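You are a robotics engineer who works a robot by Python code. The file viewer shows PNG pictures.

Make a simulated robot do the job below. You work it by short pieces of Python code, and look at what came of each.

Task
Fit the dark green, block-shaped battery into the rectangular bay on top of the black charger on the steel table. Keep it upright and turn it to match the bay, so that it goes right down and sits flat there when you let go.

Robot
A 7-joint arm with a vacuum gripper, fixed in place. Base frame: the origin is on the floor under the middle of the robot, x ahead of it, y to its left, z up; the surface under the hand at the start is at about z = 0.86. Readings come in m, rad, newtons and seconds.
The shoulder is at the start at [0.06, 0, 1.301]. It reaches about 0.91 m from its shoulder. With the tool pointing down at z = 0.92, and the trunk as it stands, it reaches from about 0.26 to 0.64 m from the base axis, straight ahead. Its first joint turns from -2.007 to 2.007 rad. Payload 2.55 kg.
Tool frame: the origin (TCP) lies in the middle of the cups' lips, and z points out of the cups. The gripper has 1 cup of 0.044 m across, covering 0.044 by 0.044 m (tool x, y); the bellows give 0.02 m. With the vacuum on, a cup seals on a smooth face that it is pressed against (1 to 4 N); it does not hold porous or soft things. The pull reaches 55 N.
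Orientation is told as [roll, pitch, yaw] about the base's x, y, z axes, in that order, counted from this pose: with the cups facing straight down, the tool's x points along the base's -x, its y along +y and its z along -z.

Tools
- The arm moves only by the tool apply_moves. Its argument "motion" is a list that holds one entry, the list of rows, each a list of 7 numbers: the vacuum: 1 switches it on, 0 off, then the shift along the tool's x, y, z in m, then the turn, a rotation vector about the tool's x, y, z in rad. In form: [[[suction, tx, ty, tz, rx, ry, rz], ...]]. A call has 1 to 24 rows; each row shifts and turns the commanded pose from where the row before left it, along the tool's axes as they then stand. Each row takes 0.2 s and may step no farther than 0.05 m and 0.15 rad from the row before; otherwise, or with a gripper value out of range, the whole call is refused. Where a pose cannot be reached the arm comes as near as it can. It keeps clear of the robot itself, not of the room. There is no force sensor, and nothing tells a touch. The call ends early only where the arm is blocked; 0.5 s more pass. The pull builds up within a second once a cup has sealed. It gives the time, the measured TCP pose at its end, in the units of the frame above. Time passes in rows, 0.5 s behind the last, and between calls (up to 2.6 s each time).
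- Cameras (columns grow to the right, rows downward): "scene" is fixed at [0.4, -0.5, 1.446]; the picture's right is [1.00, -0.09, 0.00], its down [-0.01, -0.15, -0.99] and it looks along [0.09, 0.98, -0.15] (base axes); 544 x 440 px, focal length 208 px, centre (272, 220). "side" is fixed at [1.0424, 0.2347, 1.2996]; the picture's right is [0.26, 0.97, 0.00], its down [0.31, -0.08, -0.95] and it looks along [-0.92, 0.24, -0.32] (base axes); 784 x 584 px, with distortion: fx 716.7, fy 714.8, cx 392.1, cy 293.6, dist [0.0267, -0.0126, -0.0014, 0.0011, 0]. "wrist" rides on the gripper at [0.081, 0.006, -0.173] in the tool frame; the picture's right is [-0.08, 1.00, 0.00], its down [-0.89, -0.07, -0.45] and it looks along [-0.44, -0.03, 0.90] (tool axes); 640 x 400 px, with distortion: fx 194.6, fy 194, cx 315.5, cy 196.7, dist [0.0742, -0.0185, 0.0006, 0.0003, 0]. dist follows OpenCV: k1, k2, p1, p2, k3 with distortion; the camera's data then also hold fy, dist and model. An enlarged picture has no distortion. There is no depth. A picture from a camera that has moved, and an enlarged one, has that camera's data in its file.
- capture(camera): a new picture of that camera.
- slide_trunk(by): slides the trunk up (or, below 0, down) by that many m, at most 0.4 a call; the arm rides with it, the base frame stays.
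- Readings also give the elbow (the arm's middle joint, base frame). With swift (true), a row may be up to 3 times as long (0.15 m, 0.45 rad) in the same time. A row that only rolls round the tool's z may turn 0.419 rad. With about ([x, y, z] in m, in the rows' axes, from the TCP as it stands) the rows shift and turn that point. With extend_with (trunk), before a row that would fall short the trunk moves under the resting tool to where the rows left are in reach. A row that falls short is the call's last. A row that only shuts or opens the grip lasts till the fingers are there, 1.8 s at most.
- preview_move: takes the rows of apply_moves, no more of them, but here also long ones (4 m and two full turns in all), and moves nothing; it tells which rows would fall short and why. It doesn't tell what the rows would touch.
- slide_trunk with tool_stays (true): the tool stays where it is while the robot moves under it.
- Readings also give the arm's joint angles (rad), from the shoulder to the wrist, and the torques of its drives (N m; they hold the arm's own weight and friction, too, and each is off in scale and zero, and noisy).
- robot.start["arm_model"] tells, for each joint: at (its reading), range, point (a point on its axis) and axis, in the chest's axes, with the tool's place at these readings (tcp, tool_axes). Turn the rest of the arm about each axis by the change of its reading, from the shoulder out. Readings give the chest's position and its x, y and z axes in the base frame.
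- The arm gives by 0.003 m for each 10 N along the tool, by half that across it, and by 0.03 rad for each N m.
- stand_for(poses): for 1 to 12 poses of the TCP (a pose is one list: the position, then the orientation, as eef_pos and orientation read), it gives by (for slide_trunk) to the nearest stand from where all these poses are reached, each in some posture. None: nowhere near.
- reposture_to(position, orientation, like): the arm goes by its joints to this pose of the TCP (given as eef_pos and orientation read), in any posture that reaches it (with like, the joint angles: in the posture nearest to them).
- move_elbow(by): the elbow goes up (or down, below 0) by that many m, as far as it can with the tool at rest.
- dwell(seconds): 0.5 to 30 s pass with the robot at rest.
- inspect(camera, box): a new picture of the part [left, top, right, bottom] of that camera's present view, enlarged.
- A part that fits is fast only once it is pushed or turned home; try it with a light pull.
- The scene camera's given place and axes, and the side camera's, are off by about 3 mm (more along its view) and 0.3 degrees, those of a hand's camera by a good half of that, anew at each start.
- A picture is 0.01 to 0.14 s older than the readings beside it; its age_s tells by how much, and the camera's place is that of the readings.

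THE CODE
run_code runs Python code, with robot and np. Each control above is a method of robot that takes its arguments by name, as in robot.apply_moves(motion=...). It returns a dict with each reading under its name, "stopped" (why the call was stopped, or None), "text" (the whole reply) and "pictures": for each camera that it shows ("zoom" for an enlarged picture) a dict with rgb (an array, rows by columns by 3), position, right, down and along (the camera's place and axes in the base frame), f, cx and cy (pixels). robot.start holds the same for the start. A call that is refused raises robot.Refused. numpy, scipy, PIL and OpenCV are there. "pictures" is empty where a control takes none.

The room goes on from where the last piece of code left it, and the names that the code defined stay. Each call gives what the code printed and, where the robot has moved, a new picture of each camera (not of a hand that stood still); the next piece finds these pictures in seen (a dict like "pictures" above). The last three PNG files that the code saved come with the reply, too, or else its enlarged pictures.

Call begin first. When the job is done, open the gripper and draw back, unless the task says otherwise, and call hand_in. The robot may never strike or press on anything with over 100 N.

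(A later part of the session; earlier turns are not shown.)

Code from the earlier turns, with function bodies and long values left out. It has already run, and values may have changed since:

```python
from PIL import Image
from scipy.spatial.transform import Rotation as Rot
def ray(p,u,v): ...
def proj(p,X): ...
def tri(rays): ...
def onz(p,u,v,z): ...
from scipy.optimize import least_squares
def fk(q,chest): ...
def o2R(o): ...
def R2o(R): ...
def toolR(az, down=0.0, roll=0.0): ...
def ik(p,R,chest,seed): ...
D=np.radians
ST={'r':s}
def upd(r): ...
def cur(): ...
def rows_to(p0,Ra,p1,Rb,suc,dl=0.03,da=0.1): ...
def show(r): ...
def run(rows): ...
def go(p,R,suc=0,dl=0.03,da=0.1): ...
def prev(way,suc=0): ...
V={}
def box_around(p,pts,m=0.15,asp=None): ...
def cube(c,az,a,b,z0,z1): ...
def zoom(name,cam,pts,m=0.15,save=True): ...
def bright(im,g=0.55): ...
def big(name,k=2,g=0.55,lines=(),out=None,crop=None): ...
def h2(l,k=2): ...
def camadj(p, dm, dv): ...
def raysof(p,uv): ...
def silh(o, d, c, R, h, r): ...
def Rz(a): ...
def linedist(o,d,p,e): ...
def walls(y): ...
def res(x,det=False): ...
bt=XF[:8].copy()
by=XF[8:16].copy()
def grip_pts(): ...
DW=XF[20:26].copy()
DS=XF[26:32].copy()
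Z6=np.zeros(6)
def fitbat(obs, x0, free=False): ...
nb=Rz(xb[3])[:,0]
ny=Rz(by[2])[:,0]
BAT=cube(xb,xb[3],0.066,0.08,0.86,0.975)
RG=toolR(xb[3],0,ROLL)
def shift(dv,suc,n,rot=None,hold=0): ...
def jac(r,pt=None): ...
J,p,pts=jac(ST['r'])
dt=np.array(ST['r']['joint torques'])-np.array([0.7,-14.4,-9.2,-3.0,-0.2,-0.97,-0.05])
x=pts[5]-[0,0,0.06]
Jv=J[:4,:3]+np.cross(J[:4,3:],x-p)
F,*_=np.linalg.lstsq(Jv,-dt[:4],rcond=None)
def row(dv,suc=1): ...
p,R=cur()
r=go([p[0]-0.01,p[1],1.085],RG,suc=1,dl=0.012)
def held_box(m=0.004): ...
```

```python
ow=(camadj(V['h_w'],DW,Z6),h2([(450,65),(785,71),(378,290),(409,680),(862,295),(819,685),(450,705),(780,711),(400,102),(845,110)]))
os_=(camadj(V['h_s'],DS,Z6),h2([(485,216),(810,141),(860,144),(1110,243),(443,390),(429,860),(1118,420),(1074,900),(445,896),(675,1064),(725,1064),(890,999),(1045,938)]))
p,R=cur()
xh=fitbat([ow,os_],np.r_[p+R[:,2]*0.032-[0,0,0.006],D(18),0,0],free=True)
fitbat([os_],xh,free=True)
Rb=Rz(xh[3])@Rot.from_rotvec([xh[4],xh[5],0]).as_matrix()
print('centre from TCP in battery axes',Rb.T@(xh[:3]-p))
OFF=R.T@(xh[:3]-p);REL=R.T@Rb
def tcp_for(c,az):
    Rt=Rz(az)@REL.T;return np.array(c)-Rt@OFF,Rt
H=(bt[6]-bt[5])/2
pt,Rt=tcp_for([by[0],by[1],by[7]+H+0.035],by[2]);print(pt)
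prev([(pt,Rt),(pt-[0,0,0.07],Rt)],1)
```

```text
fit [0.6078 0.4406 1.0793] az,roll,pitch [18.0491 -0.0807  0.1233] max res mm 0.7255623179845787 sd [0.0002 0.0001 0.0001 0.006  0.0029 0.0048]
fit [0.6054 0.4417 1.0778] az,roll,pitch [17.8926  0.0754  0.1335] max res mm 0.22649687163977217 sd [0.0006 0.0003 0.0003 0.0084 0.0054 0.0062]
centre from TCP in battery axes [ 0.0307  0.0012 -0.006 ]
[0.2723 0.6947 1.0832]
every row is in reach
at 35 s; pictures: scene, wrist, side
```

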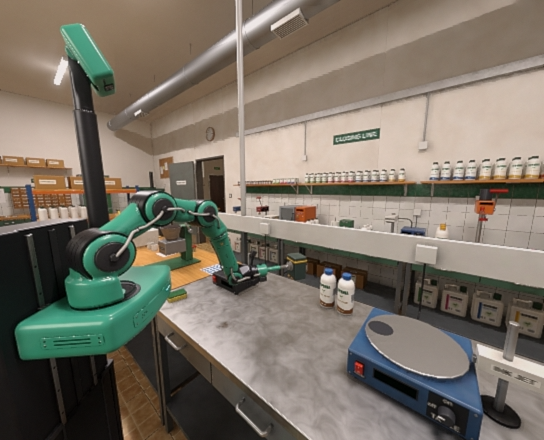

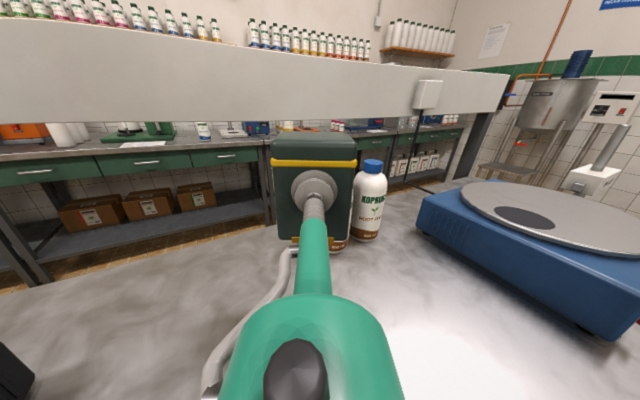

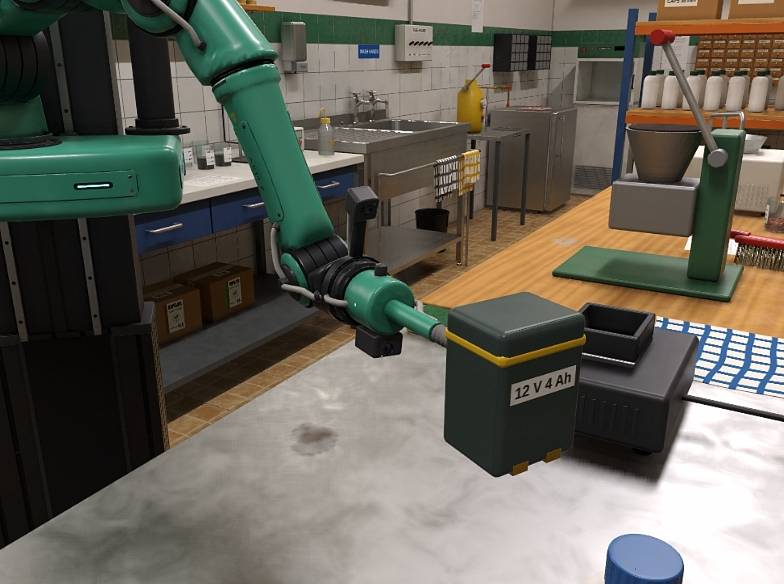

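```python
r=go(pt,Rt,suc=1,dl=0.018,da=0.04)
BAY=cube(by,by[2],0.09,0.104,0.948,0.987)
def look3():
    pts=np.r_[held_box(),BAY]
    zoom('h_w','wrist',pts,0.08,save=False);big('h_w')
    zoom('h_s','side',pts,0.1,save=False);big('h_s')
    zoom('h_c','scene',pts,0.3,save=False);big('h_c')
look3()
```

```text
t 40.5 pos [0.2732 0.696  1.0825] az 44.86 down -0.34 roll -5.94 q [-1.52, 1.148, 0.463, 0.935, 0.831, -1.143, 2.615] tau [16.9, -25.34, -26.52, -18.74, -0.72, -2.59, -0.03] chest 1.3004 stopped None
at 41 s; pictures: scene, wrist, side, h_w_b.png, h_s_b.png, h_c_b.png
```

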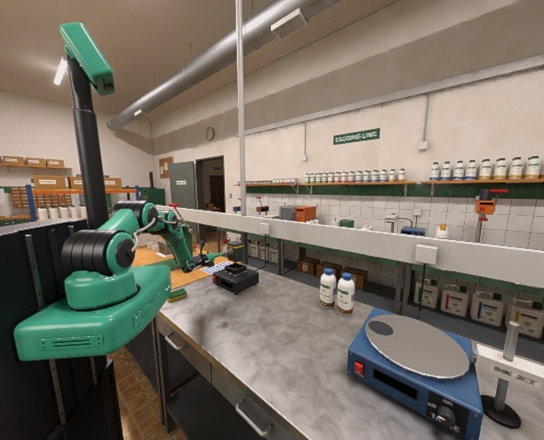

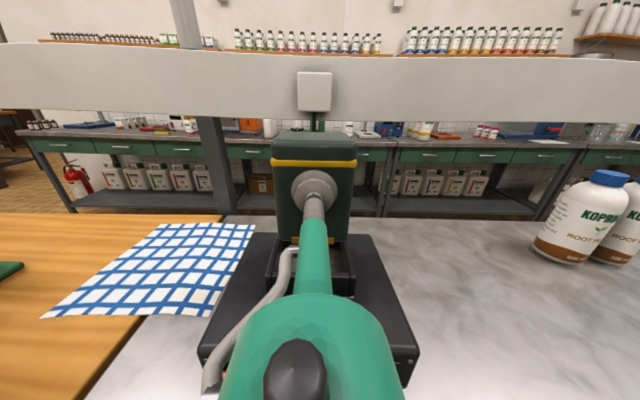

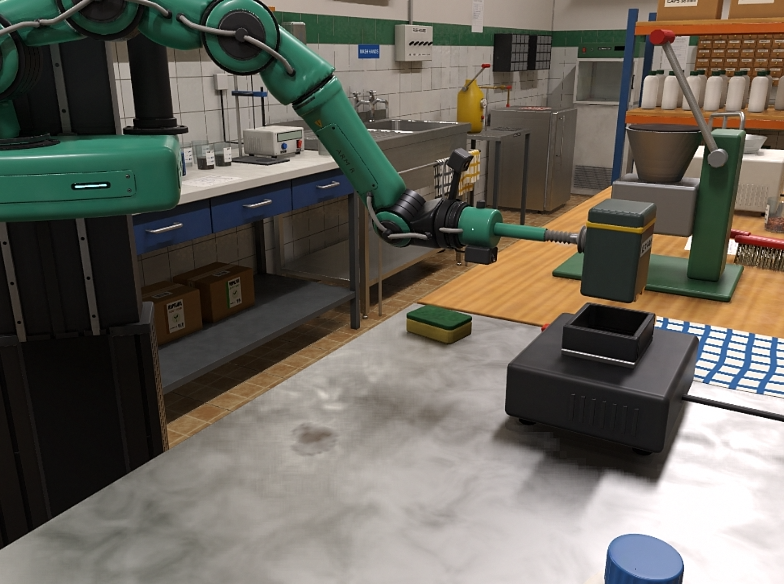

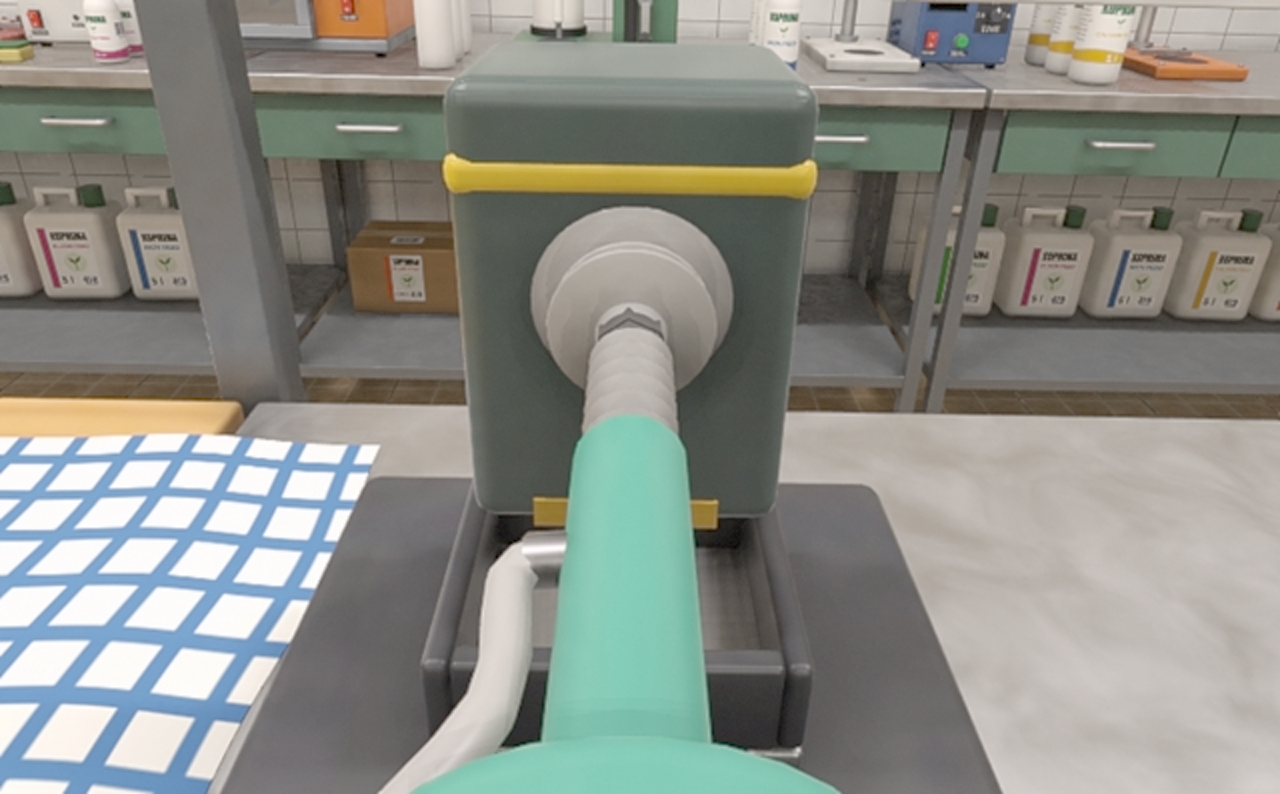

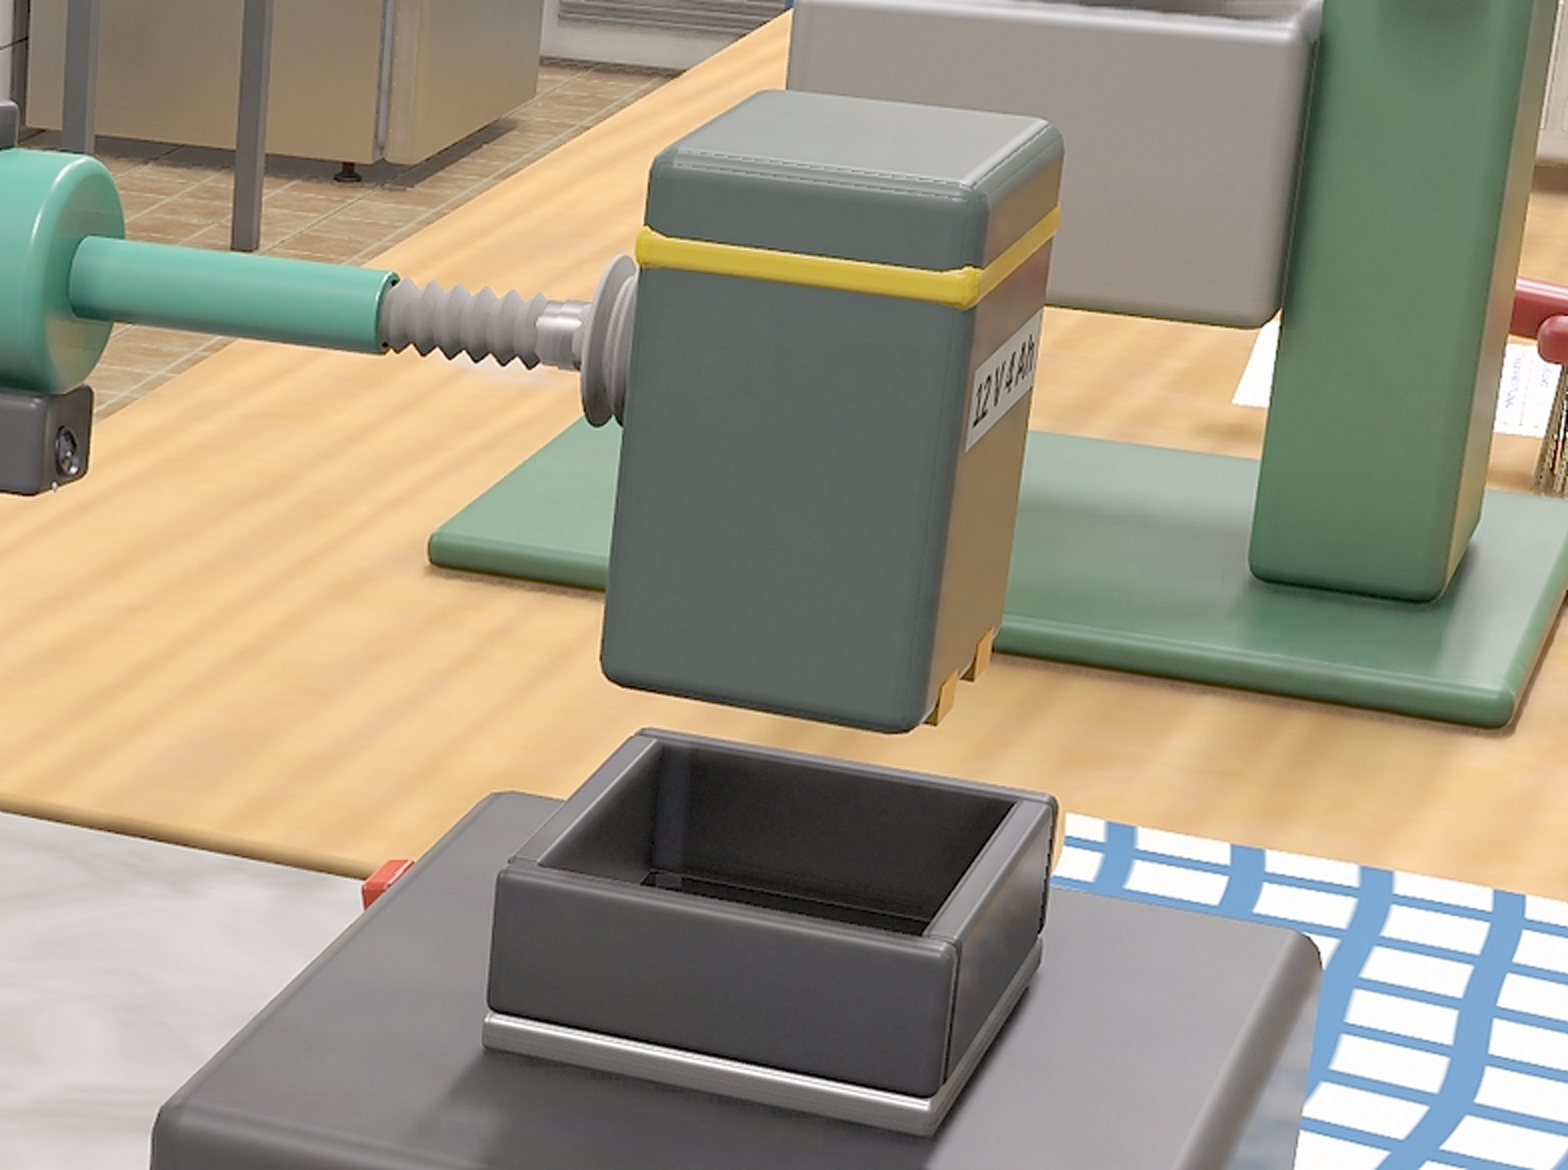

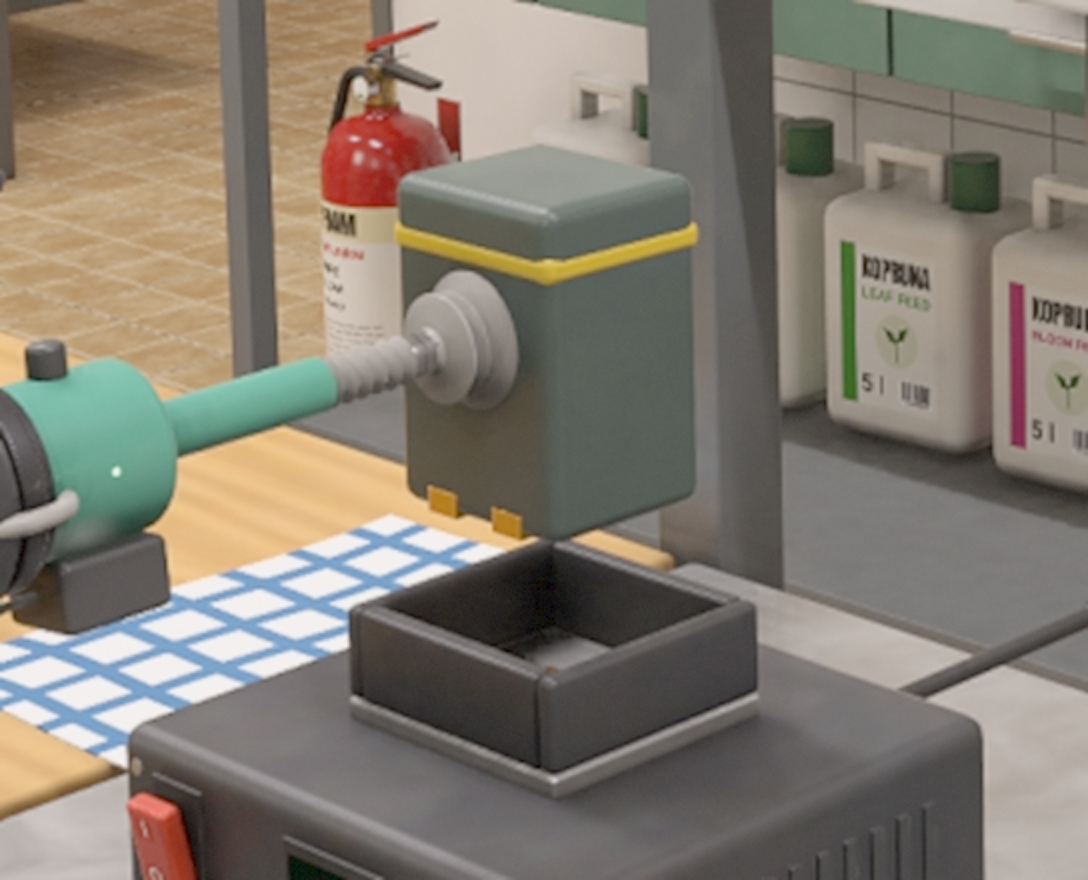

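```python
def fitbay(obs):
    def f(x):
        y=by.copy();y[:3]=x[:3];y[6:8]+=x[3];Wl=walls(y)
        return np.r_[np.concatenate([silh(*raysof(c,uv),*Wl[k],0.002) for c,dd in obs for k,uv in dd.items()])/0.0003,x[3]/0.003]
    r=least_squares(f,np.r_[by[:3],0],x_scale=0.001);print('bay',r.x[:2],np.degrees(r.x[2]),r.x[3],'res',np.abs(r.fun).max()*0.3);return r.x
cw=camadj(V['h_w'],DW,Z6);cs=camadj(V['h_s'],DS,Z6)
ow=(cw,h2([(500,42),(745,44),(452,210),(475,495),(806,210),(777,495),(505,514),(745,517)]))
os_=(cs,h2([(785,90),(1035,116),(750,98),(665,150),(634,290),(602,650),(1052,260),(1003,620),(625,688),(890,731)]))
p,R=cur();print('pred',p+R@OFF)
xh=fitbat([ow,os_],np.r_[p+R@OFF,by[2],0,0],free=True)
yb=fitbay([(cw,{'L':h2([(468,495),(424,655)]),'R':h2([(782,520),(810,655)]),'F':h2([(458,646),(770,651)])}),
 (cs,{'L':h2([(650,728),(1045,793)]),'R':h2([(545,866),(920,934),(495,890),(488,1000)]),'F':h2([(636,735),(515,855)]),'B':h2([(1012,808),(925,928)])})])
d=Rz(yb[2]).T@(xh[:3]-np.r_[yb[:2],by[6]+yb[3]+H]);print('battery - bay (n,l,z above seat)',d,'daz',np.degrees(xh[3]-yb[2]))
```

```text
pred [0.2941 0.7186 1.0766]
fit [0.2933 0.7182 1.0766] az,roll,pitch [44.8965 -0.6377  0.3886] max res mm 0.6208497227146569 sd [0.0002 0.0001 0.0001 0.0046 0.0032 0.0035]
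bay [0.2925 0.7177] 44.84222576648102 -0.00020673631300782404 res 1.0975158506762872
battery - bay (n,l,z above seat) [ 0.0009 -0.0002  0.0662] daz 0.05422574033764151
at 41 s; pictures: none, as the robot has not moved
```

```python
r=shift(-0.001*ny+[0,0,-0.029],1,6)
look3()
```

```text
t 42.0 pos [0.2731 0.6938 1.0534] az 44.91 down -0.32 roll -5.77 q [-1.52, 1.246, 0.447, 0.867, 0.827, -1.152, 2.625] tau [16.71, -26.58, -27.05, -19.83, -0.73, -2.77, -0.03] chest 1.3003 stopped None
at 42 s; pictures: scene, wrist, side, h_w_b.png, h_s_b.png, h_c_b.png
```

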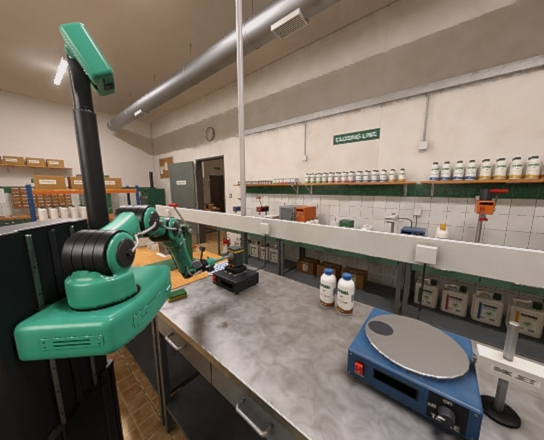

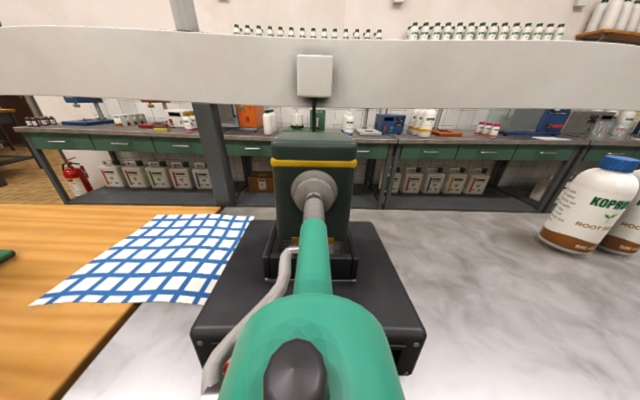

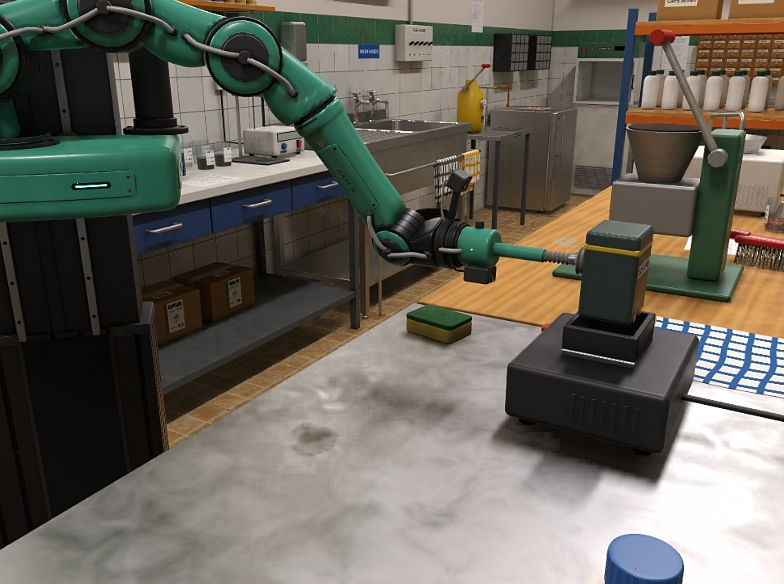

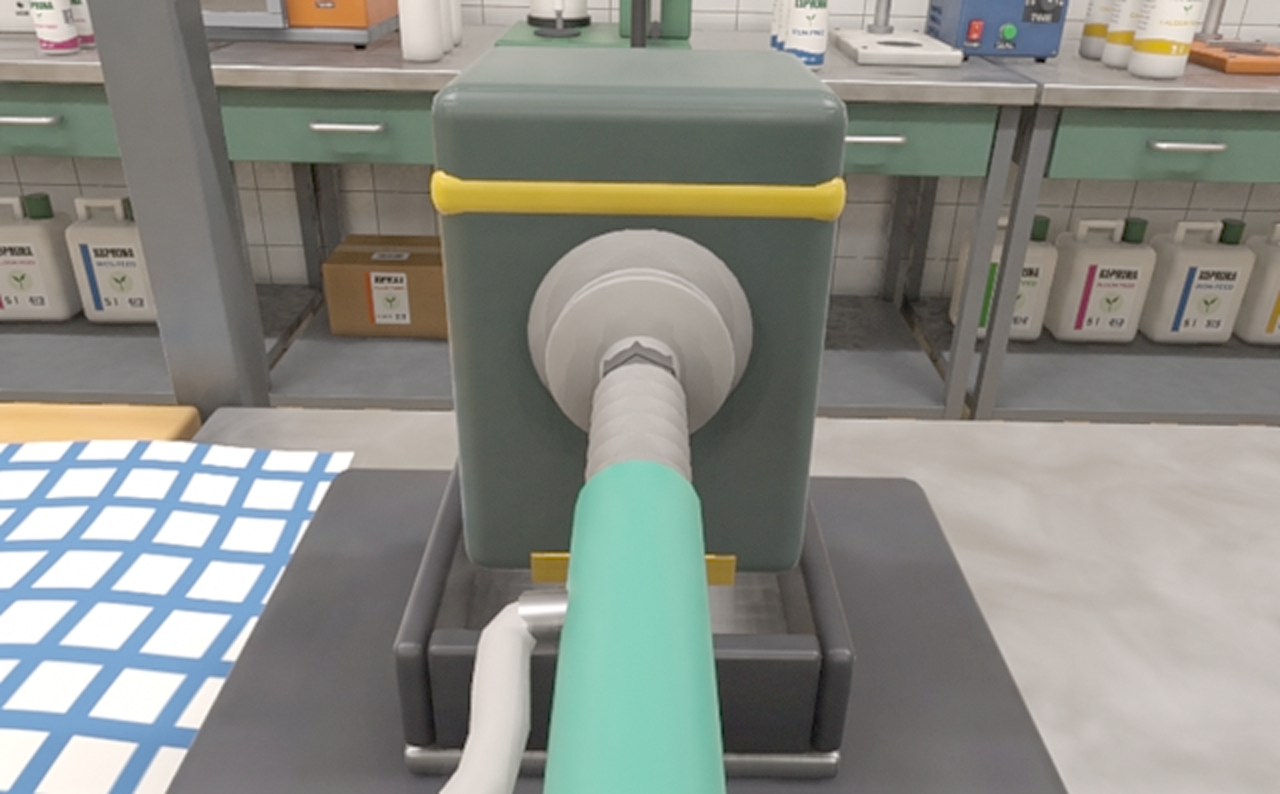

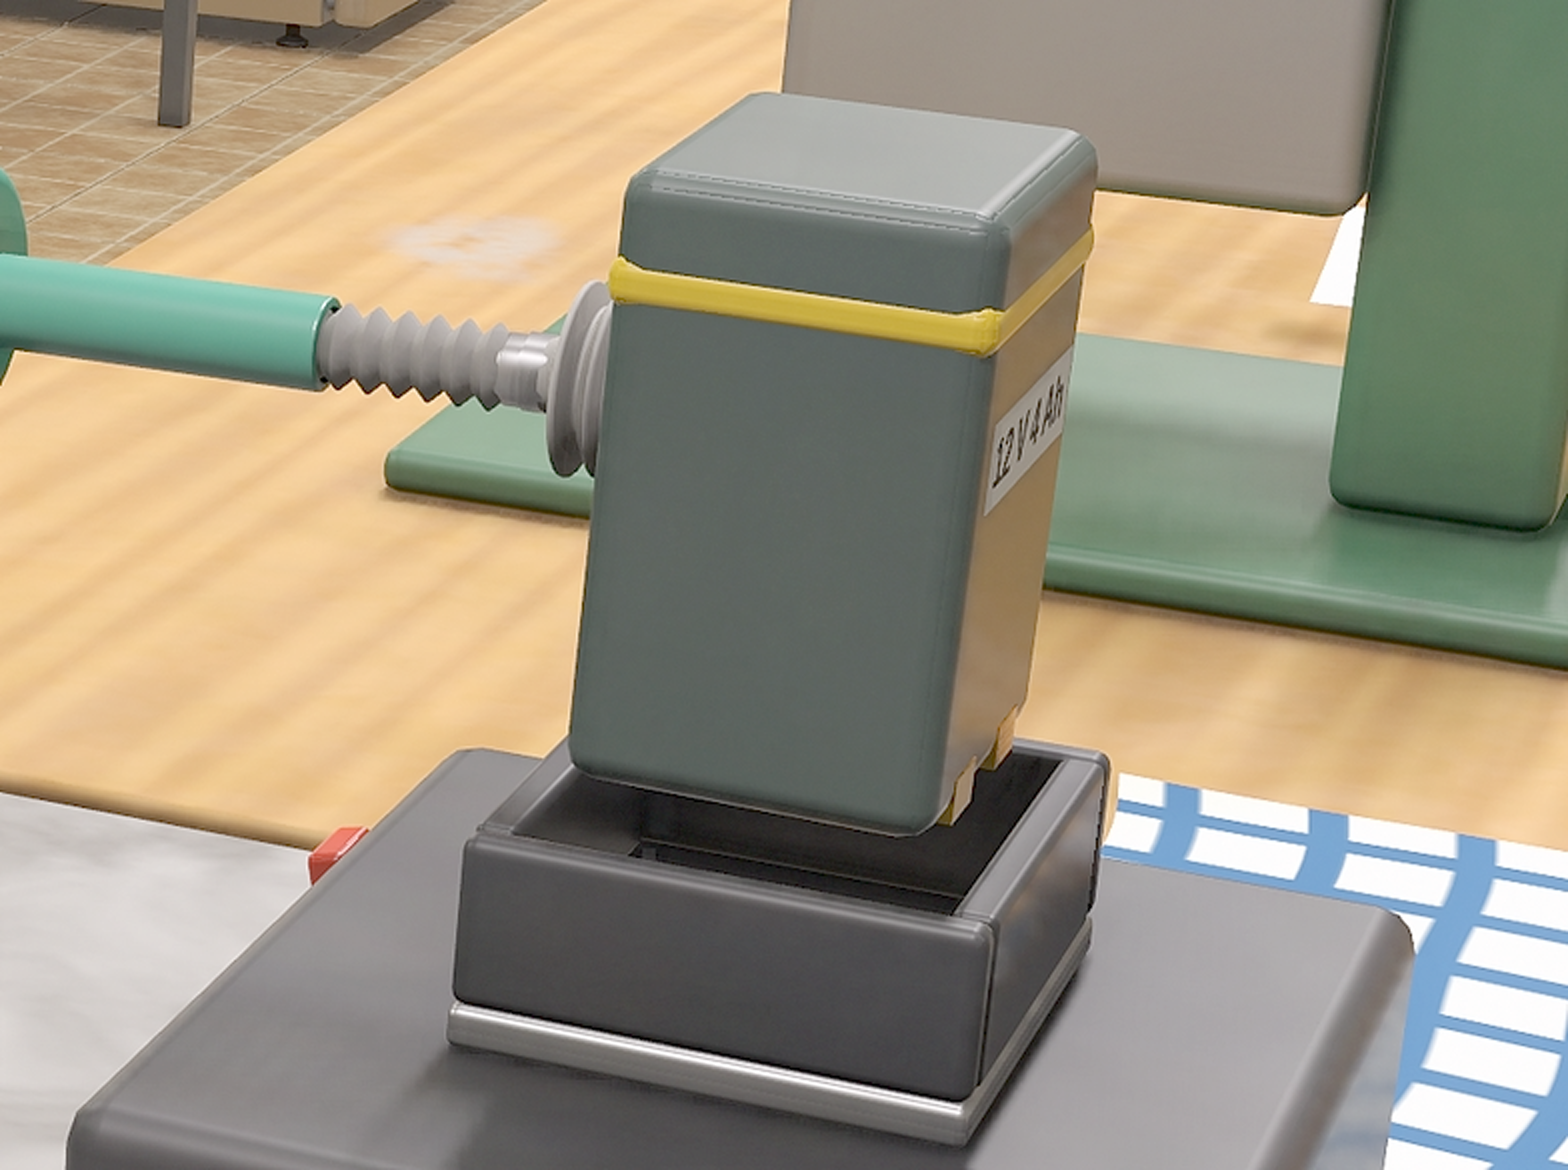

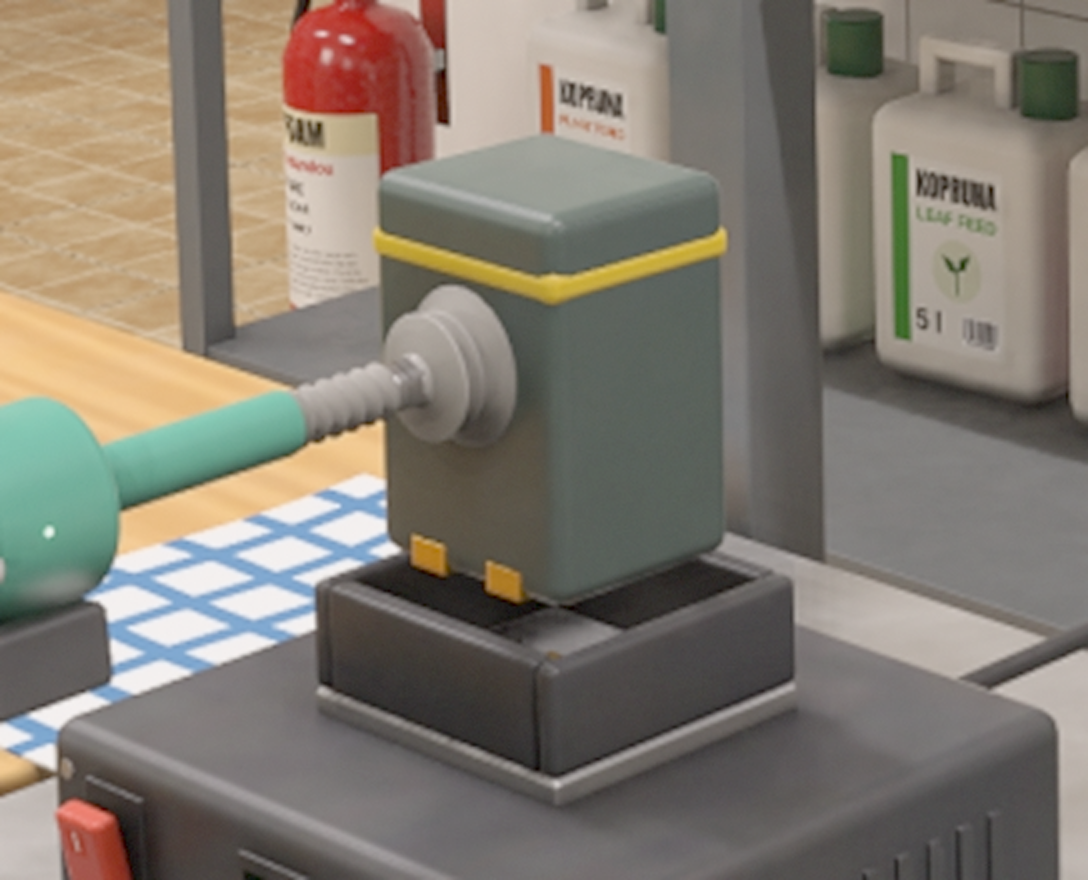

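```python
for dz in [0.008,0.008,0.008,0.008,0.002,0.0015,0.0015,0.001,0.001,0.001,0.001]:
    r=shift([0,0,-dz],1,max(1,int(round(dz/0.003))))
    if r['stopped'] or r['joint torques'][5]>-1.7: break
look3()
```

```text
t 43.1 pos [0.2723 0.6966 1.0452] az 44.97 down -0.31 roll -5.94 q [-1.522, 1.278, 0.438, 0.841, 0.829, -1.152, 2.623] tau [16.99, -26.19, -27.24, -19.38, -0.58, -2.55, -0.1] chest 1.3004 stopped None
t 43.9 pos [0.2718 0.6941 1.0375] az 44.91 down -0.34 roll -5.82 q [-1.522, 1.307, 0.431, 0.82, 0.827, -1.154, 2.625] tau [16.76, -26.91, -27.2, -18.95, -0.73, -2.65, -0.04] chest 1.3004 stopped None
t 44.8 pos [0.2733 0.6968 1.0302] az 44.91 down -0.34 roll -5.88 q [-1.522, 1.34, 0.422, 0.796, 0.829, -1.152, 2.623] tau [16.99, -27.15, -27.15, -19.18, -0.68, -2.58, -0.06] chest 1.3004 stopped None
t 45.7 pos [0.2718 0.6958 1.0216] az 44.97 down -0.30 roll -6.00 q [-1.522, 1.374, 0.412, 0.771, 0.829, -1.152, 2.621] tau [16.9, -27.51, -27.19, -19.23, -0.71, -2.62, -0.05] chest 1.3003 stopped None
t 46.4 pos [0.2734 0.6954 1.0188] az 44.97 down -0.32 roll -5.88 q [-1.522, 1.382, 0.41, 0.764, 0.829, -1.15, 2.621] tau [16.77, -27.48, -26.85, -18.52, -0.65, -2.49, -0.04] chest 1.3004 stopped None
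t 47.0 pos [0.2713 0.695  1.0176] az 44.80 down -0.32 roll -5.82 q [-1.522, 1.389, 0.405, 0.757, 0.831, -1.148, 2.62] tau [16.85, -27.37, -26.57, -18.34, -0.71, -2.65, 0.0] chest 1.3004 stopped None
t 47.6 pos [0.2727 0.694  1.0174] az 45.03 down -0.35 roll -6.05 q [-1.522, 1.391, 0.407, 0.757, 0.829, -1.15, 2.621] tau [16.89, -26.64, -26.95, -18.8, -0.67, -2.48, -0.02] chest 1.3004 stopped None
t 48.0 pos [0.2727 0.6939 1.0172] az 44.92 down -0.47 roll -5.76 q [-1.522, 1.396, 0.405, 0.754, 0.829, -1.152, 2.623] tau [16.86, -25.92, -26.3, -18.2, -0.54, -1.93, -0.08] chest 1.3004 stopped None
t 48.5 pos [0.2725 0.6956 1.0166] az 44.93 down -0.69 roll -5.62 q [-1.522, 1.407, 0.4, 0.744, 0.829, -1.154, 2.621] tau [16.64, -25.49, -25.66, -17.75, -0.43, -1.32, -0.15] chest 1.3004 stopped None
at 48 s; pictures: scene, wrist, side, h_w_b.png, h_s_b.png, h_c_b.png
```

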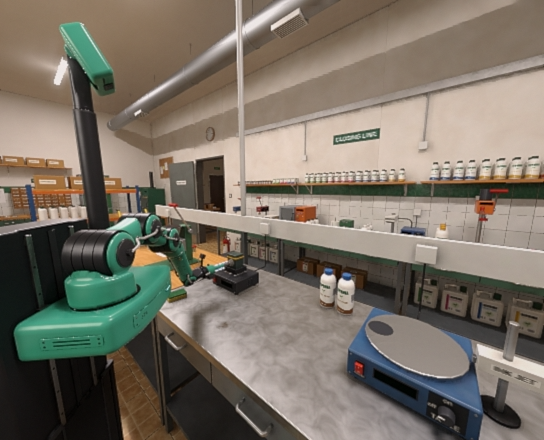

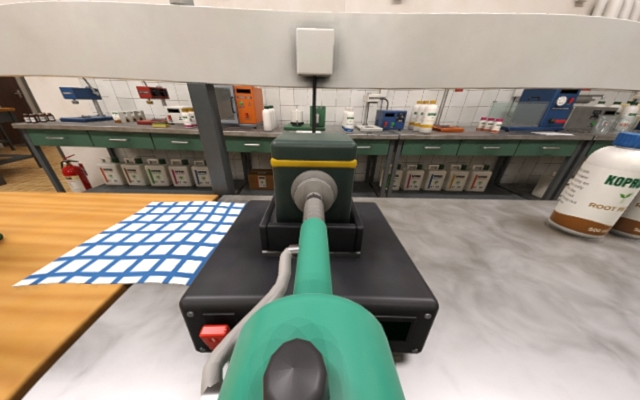

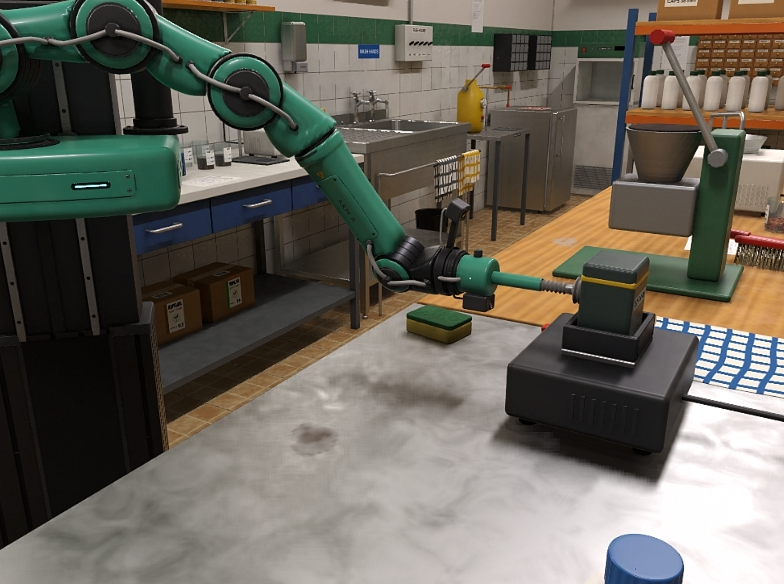

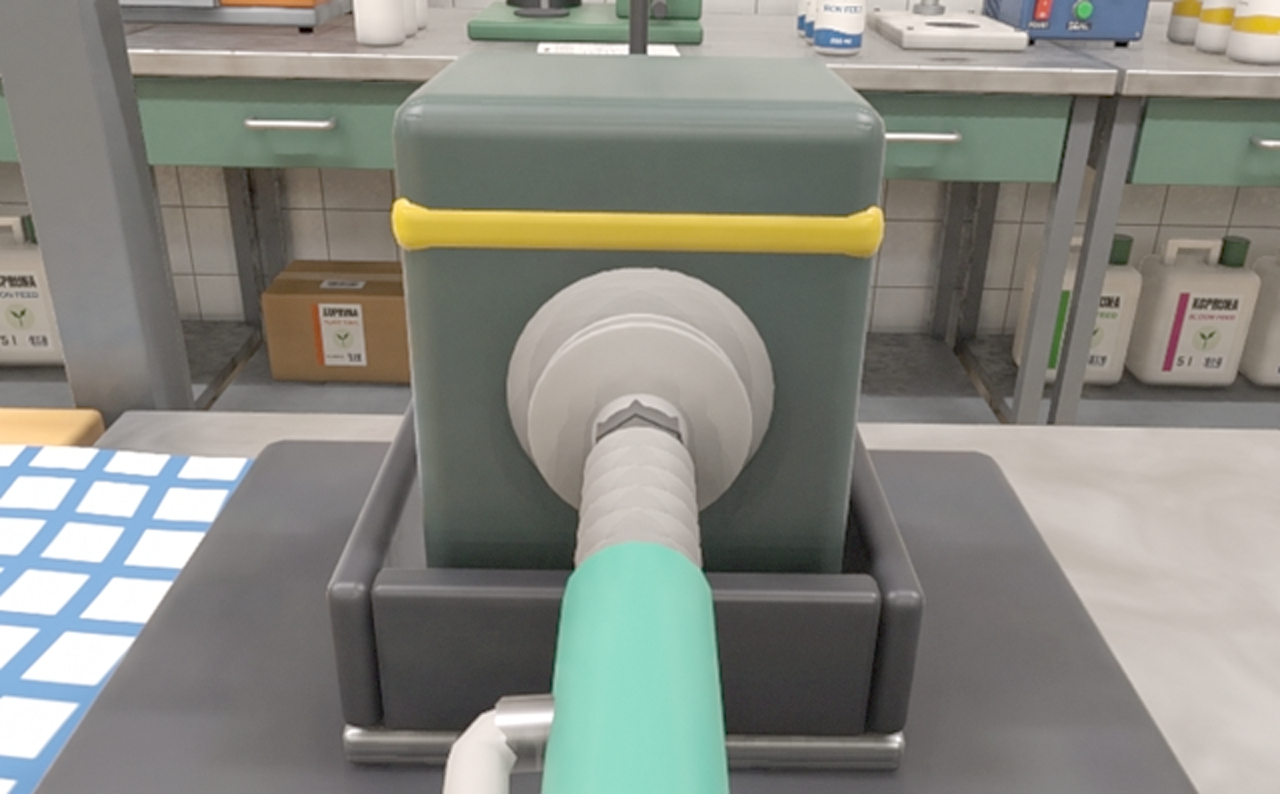

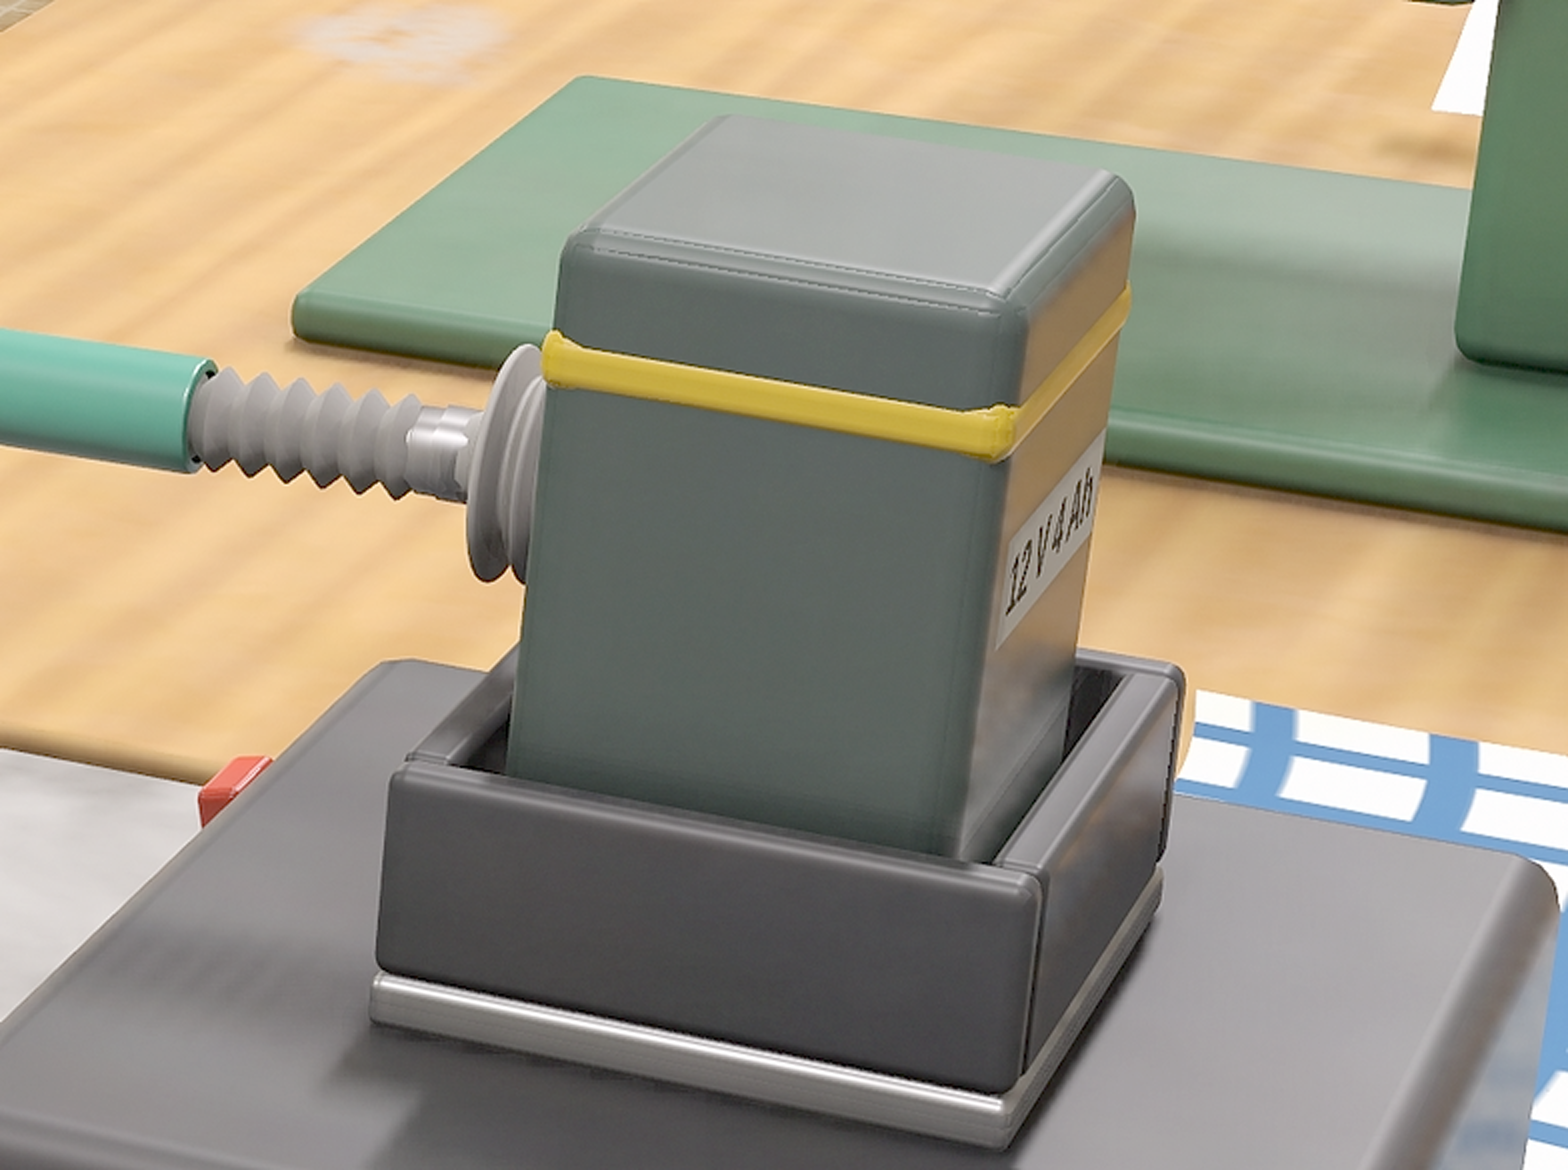

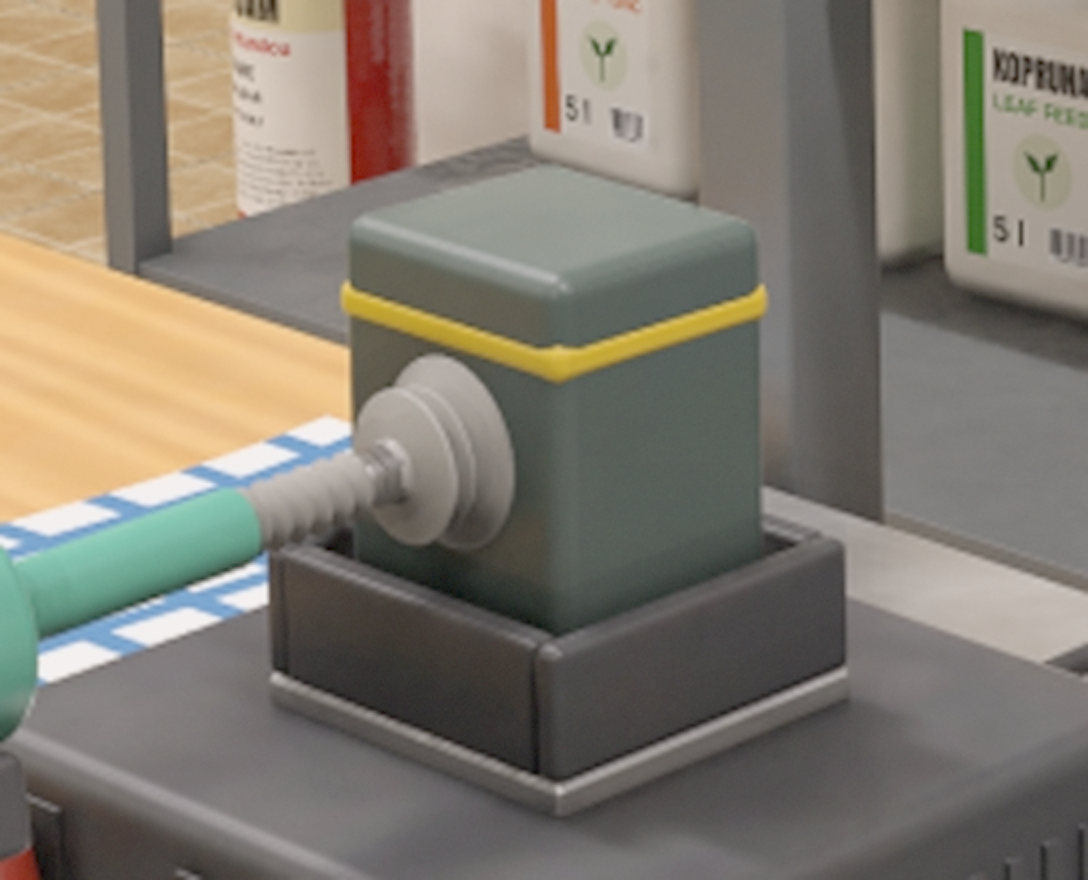

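```python
r=run([[0,0,0,0,0,0,0],[0,0,0,-0.0015,0,0,0],[0,0,0,-0.0015,0,0,0]]+[[0]*7]*5)
if abs(r['joint torques'][0])<4:
    r=shift(-0.03*ny+[0,0,0.003],0,6)
pts=np.r_[cube(by,by[2],0.07,0.085,0.955,1.068),BAY]
def look_fin():
    zoom('h_w','wrist',pts,0.1,save=False);big('h_w')
    zoom('h_s','side',pts,0.1,save=False);big('h_s')
    zoom('h_c','scene',pts,0.3,save=False);big('h_c')
look_fin()
```

```text
t 51.2 pos [0.2699 0.6932 1.0151] az 44.81 down -0.46 roll -5.76 q [-1.538, 1.372, 0.382, 0.84, 0.829, -1.19, 2.649] tau [0.52, -14.61, -11.02, -4.4, -0.2, -0.93, -0.09] chest 1.2983 stopped None
t 52.9 pos [0.2486 0.6722 1.0173] az 44.98 down -0.44 roll -5.82 q [-1.581, 1.285, 0.45, 0.935, 0.85, -1.257, 2.695] tau [0.34, -14.51, -10.52, -3.84, -0.2, -0.99, -0.07] chest 1.2983 stopped None
at 53 s; pictures: scene, wrist, side, h_w_b.png, h_s_b.png, h_c_b.png
```

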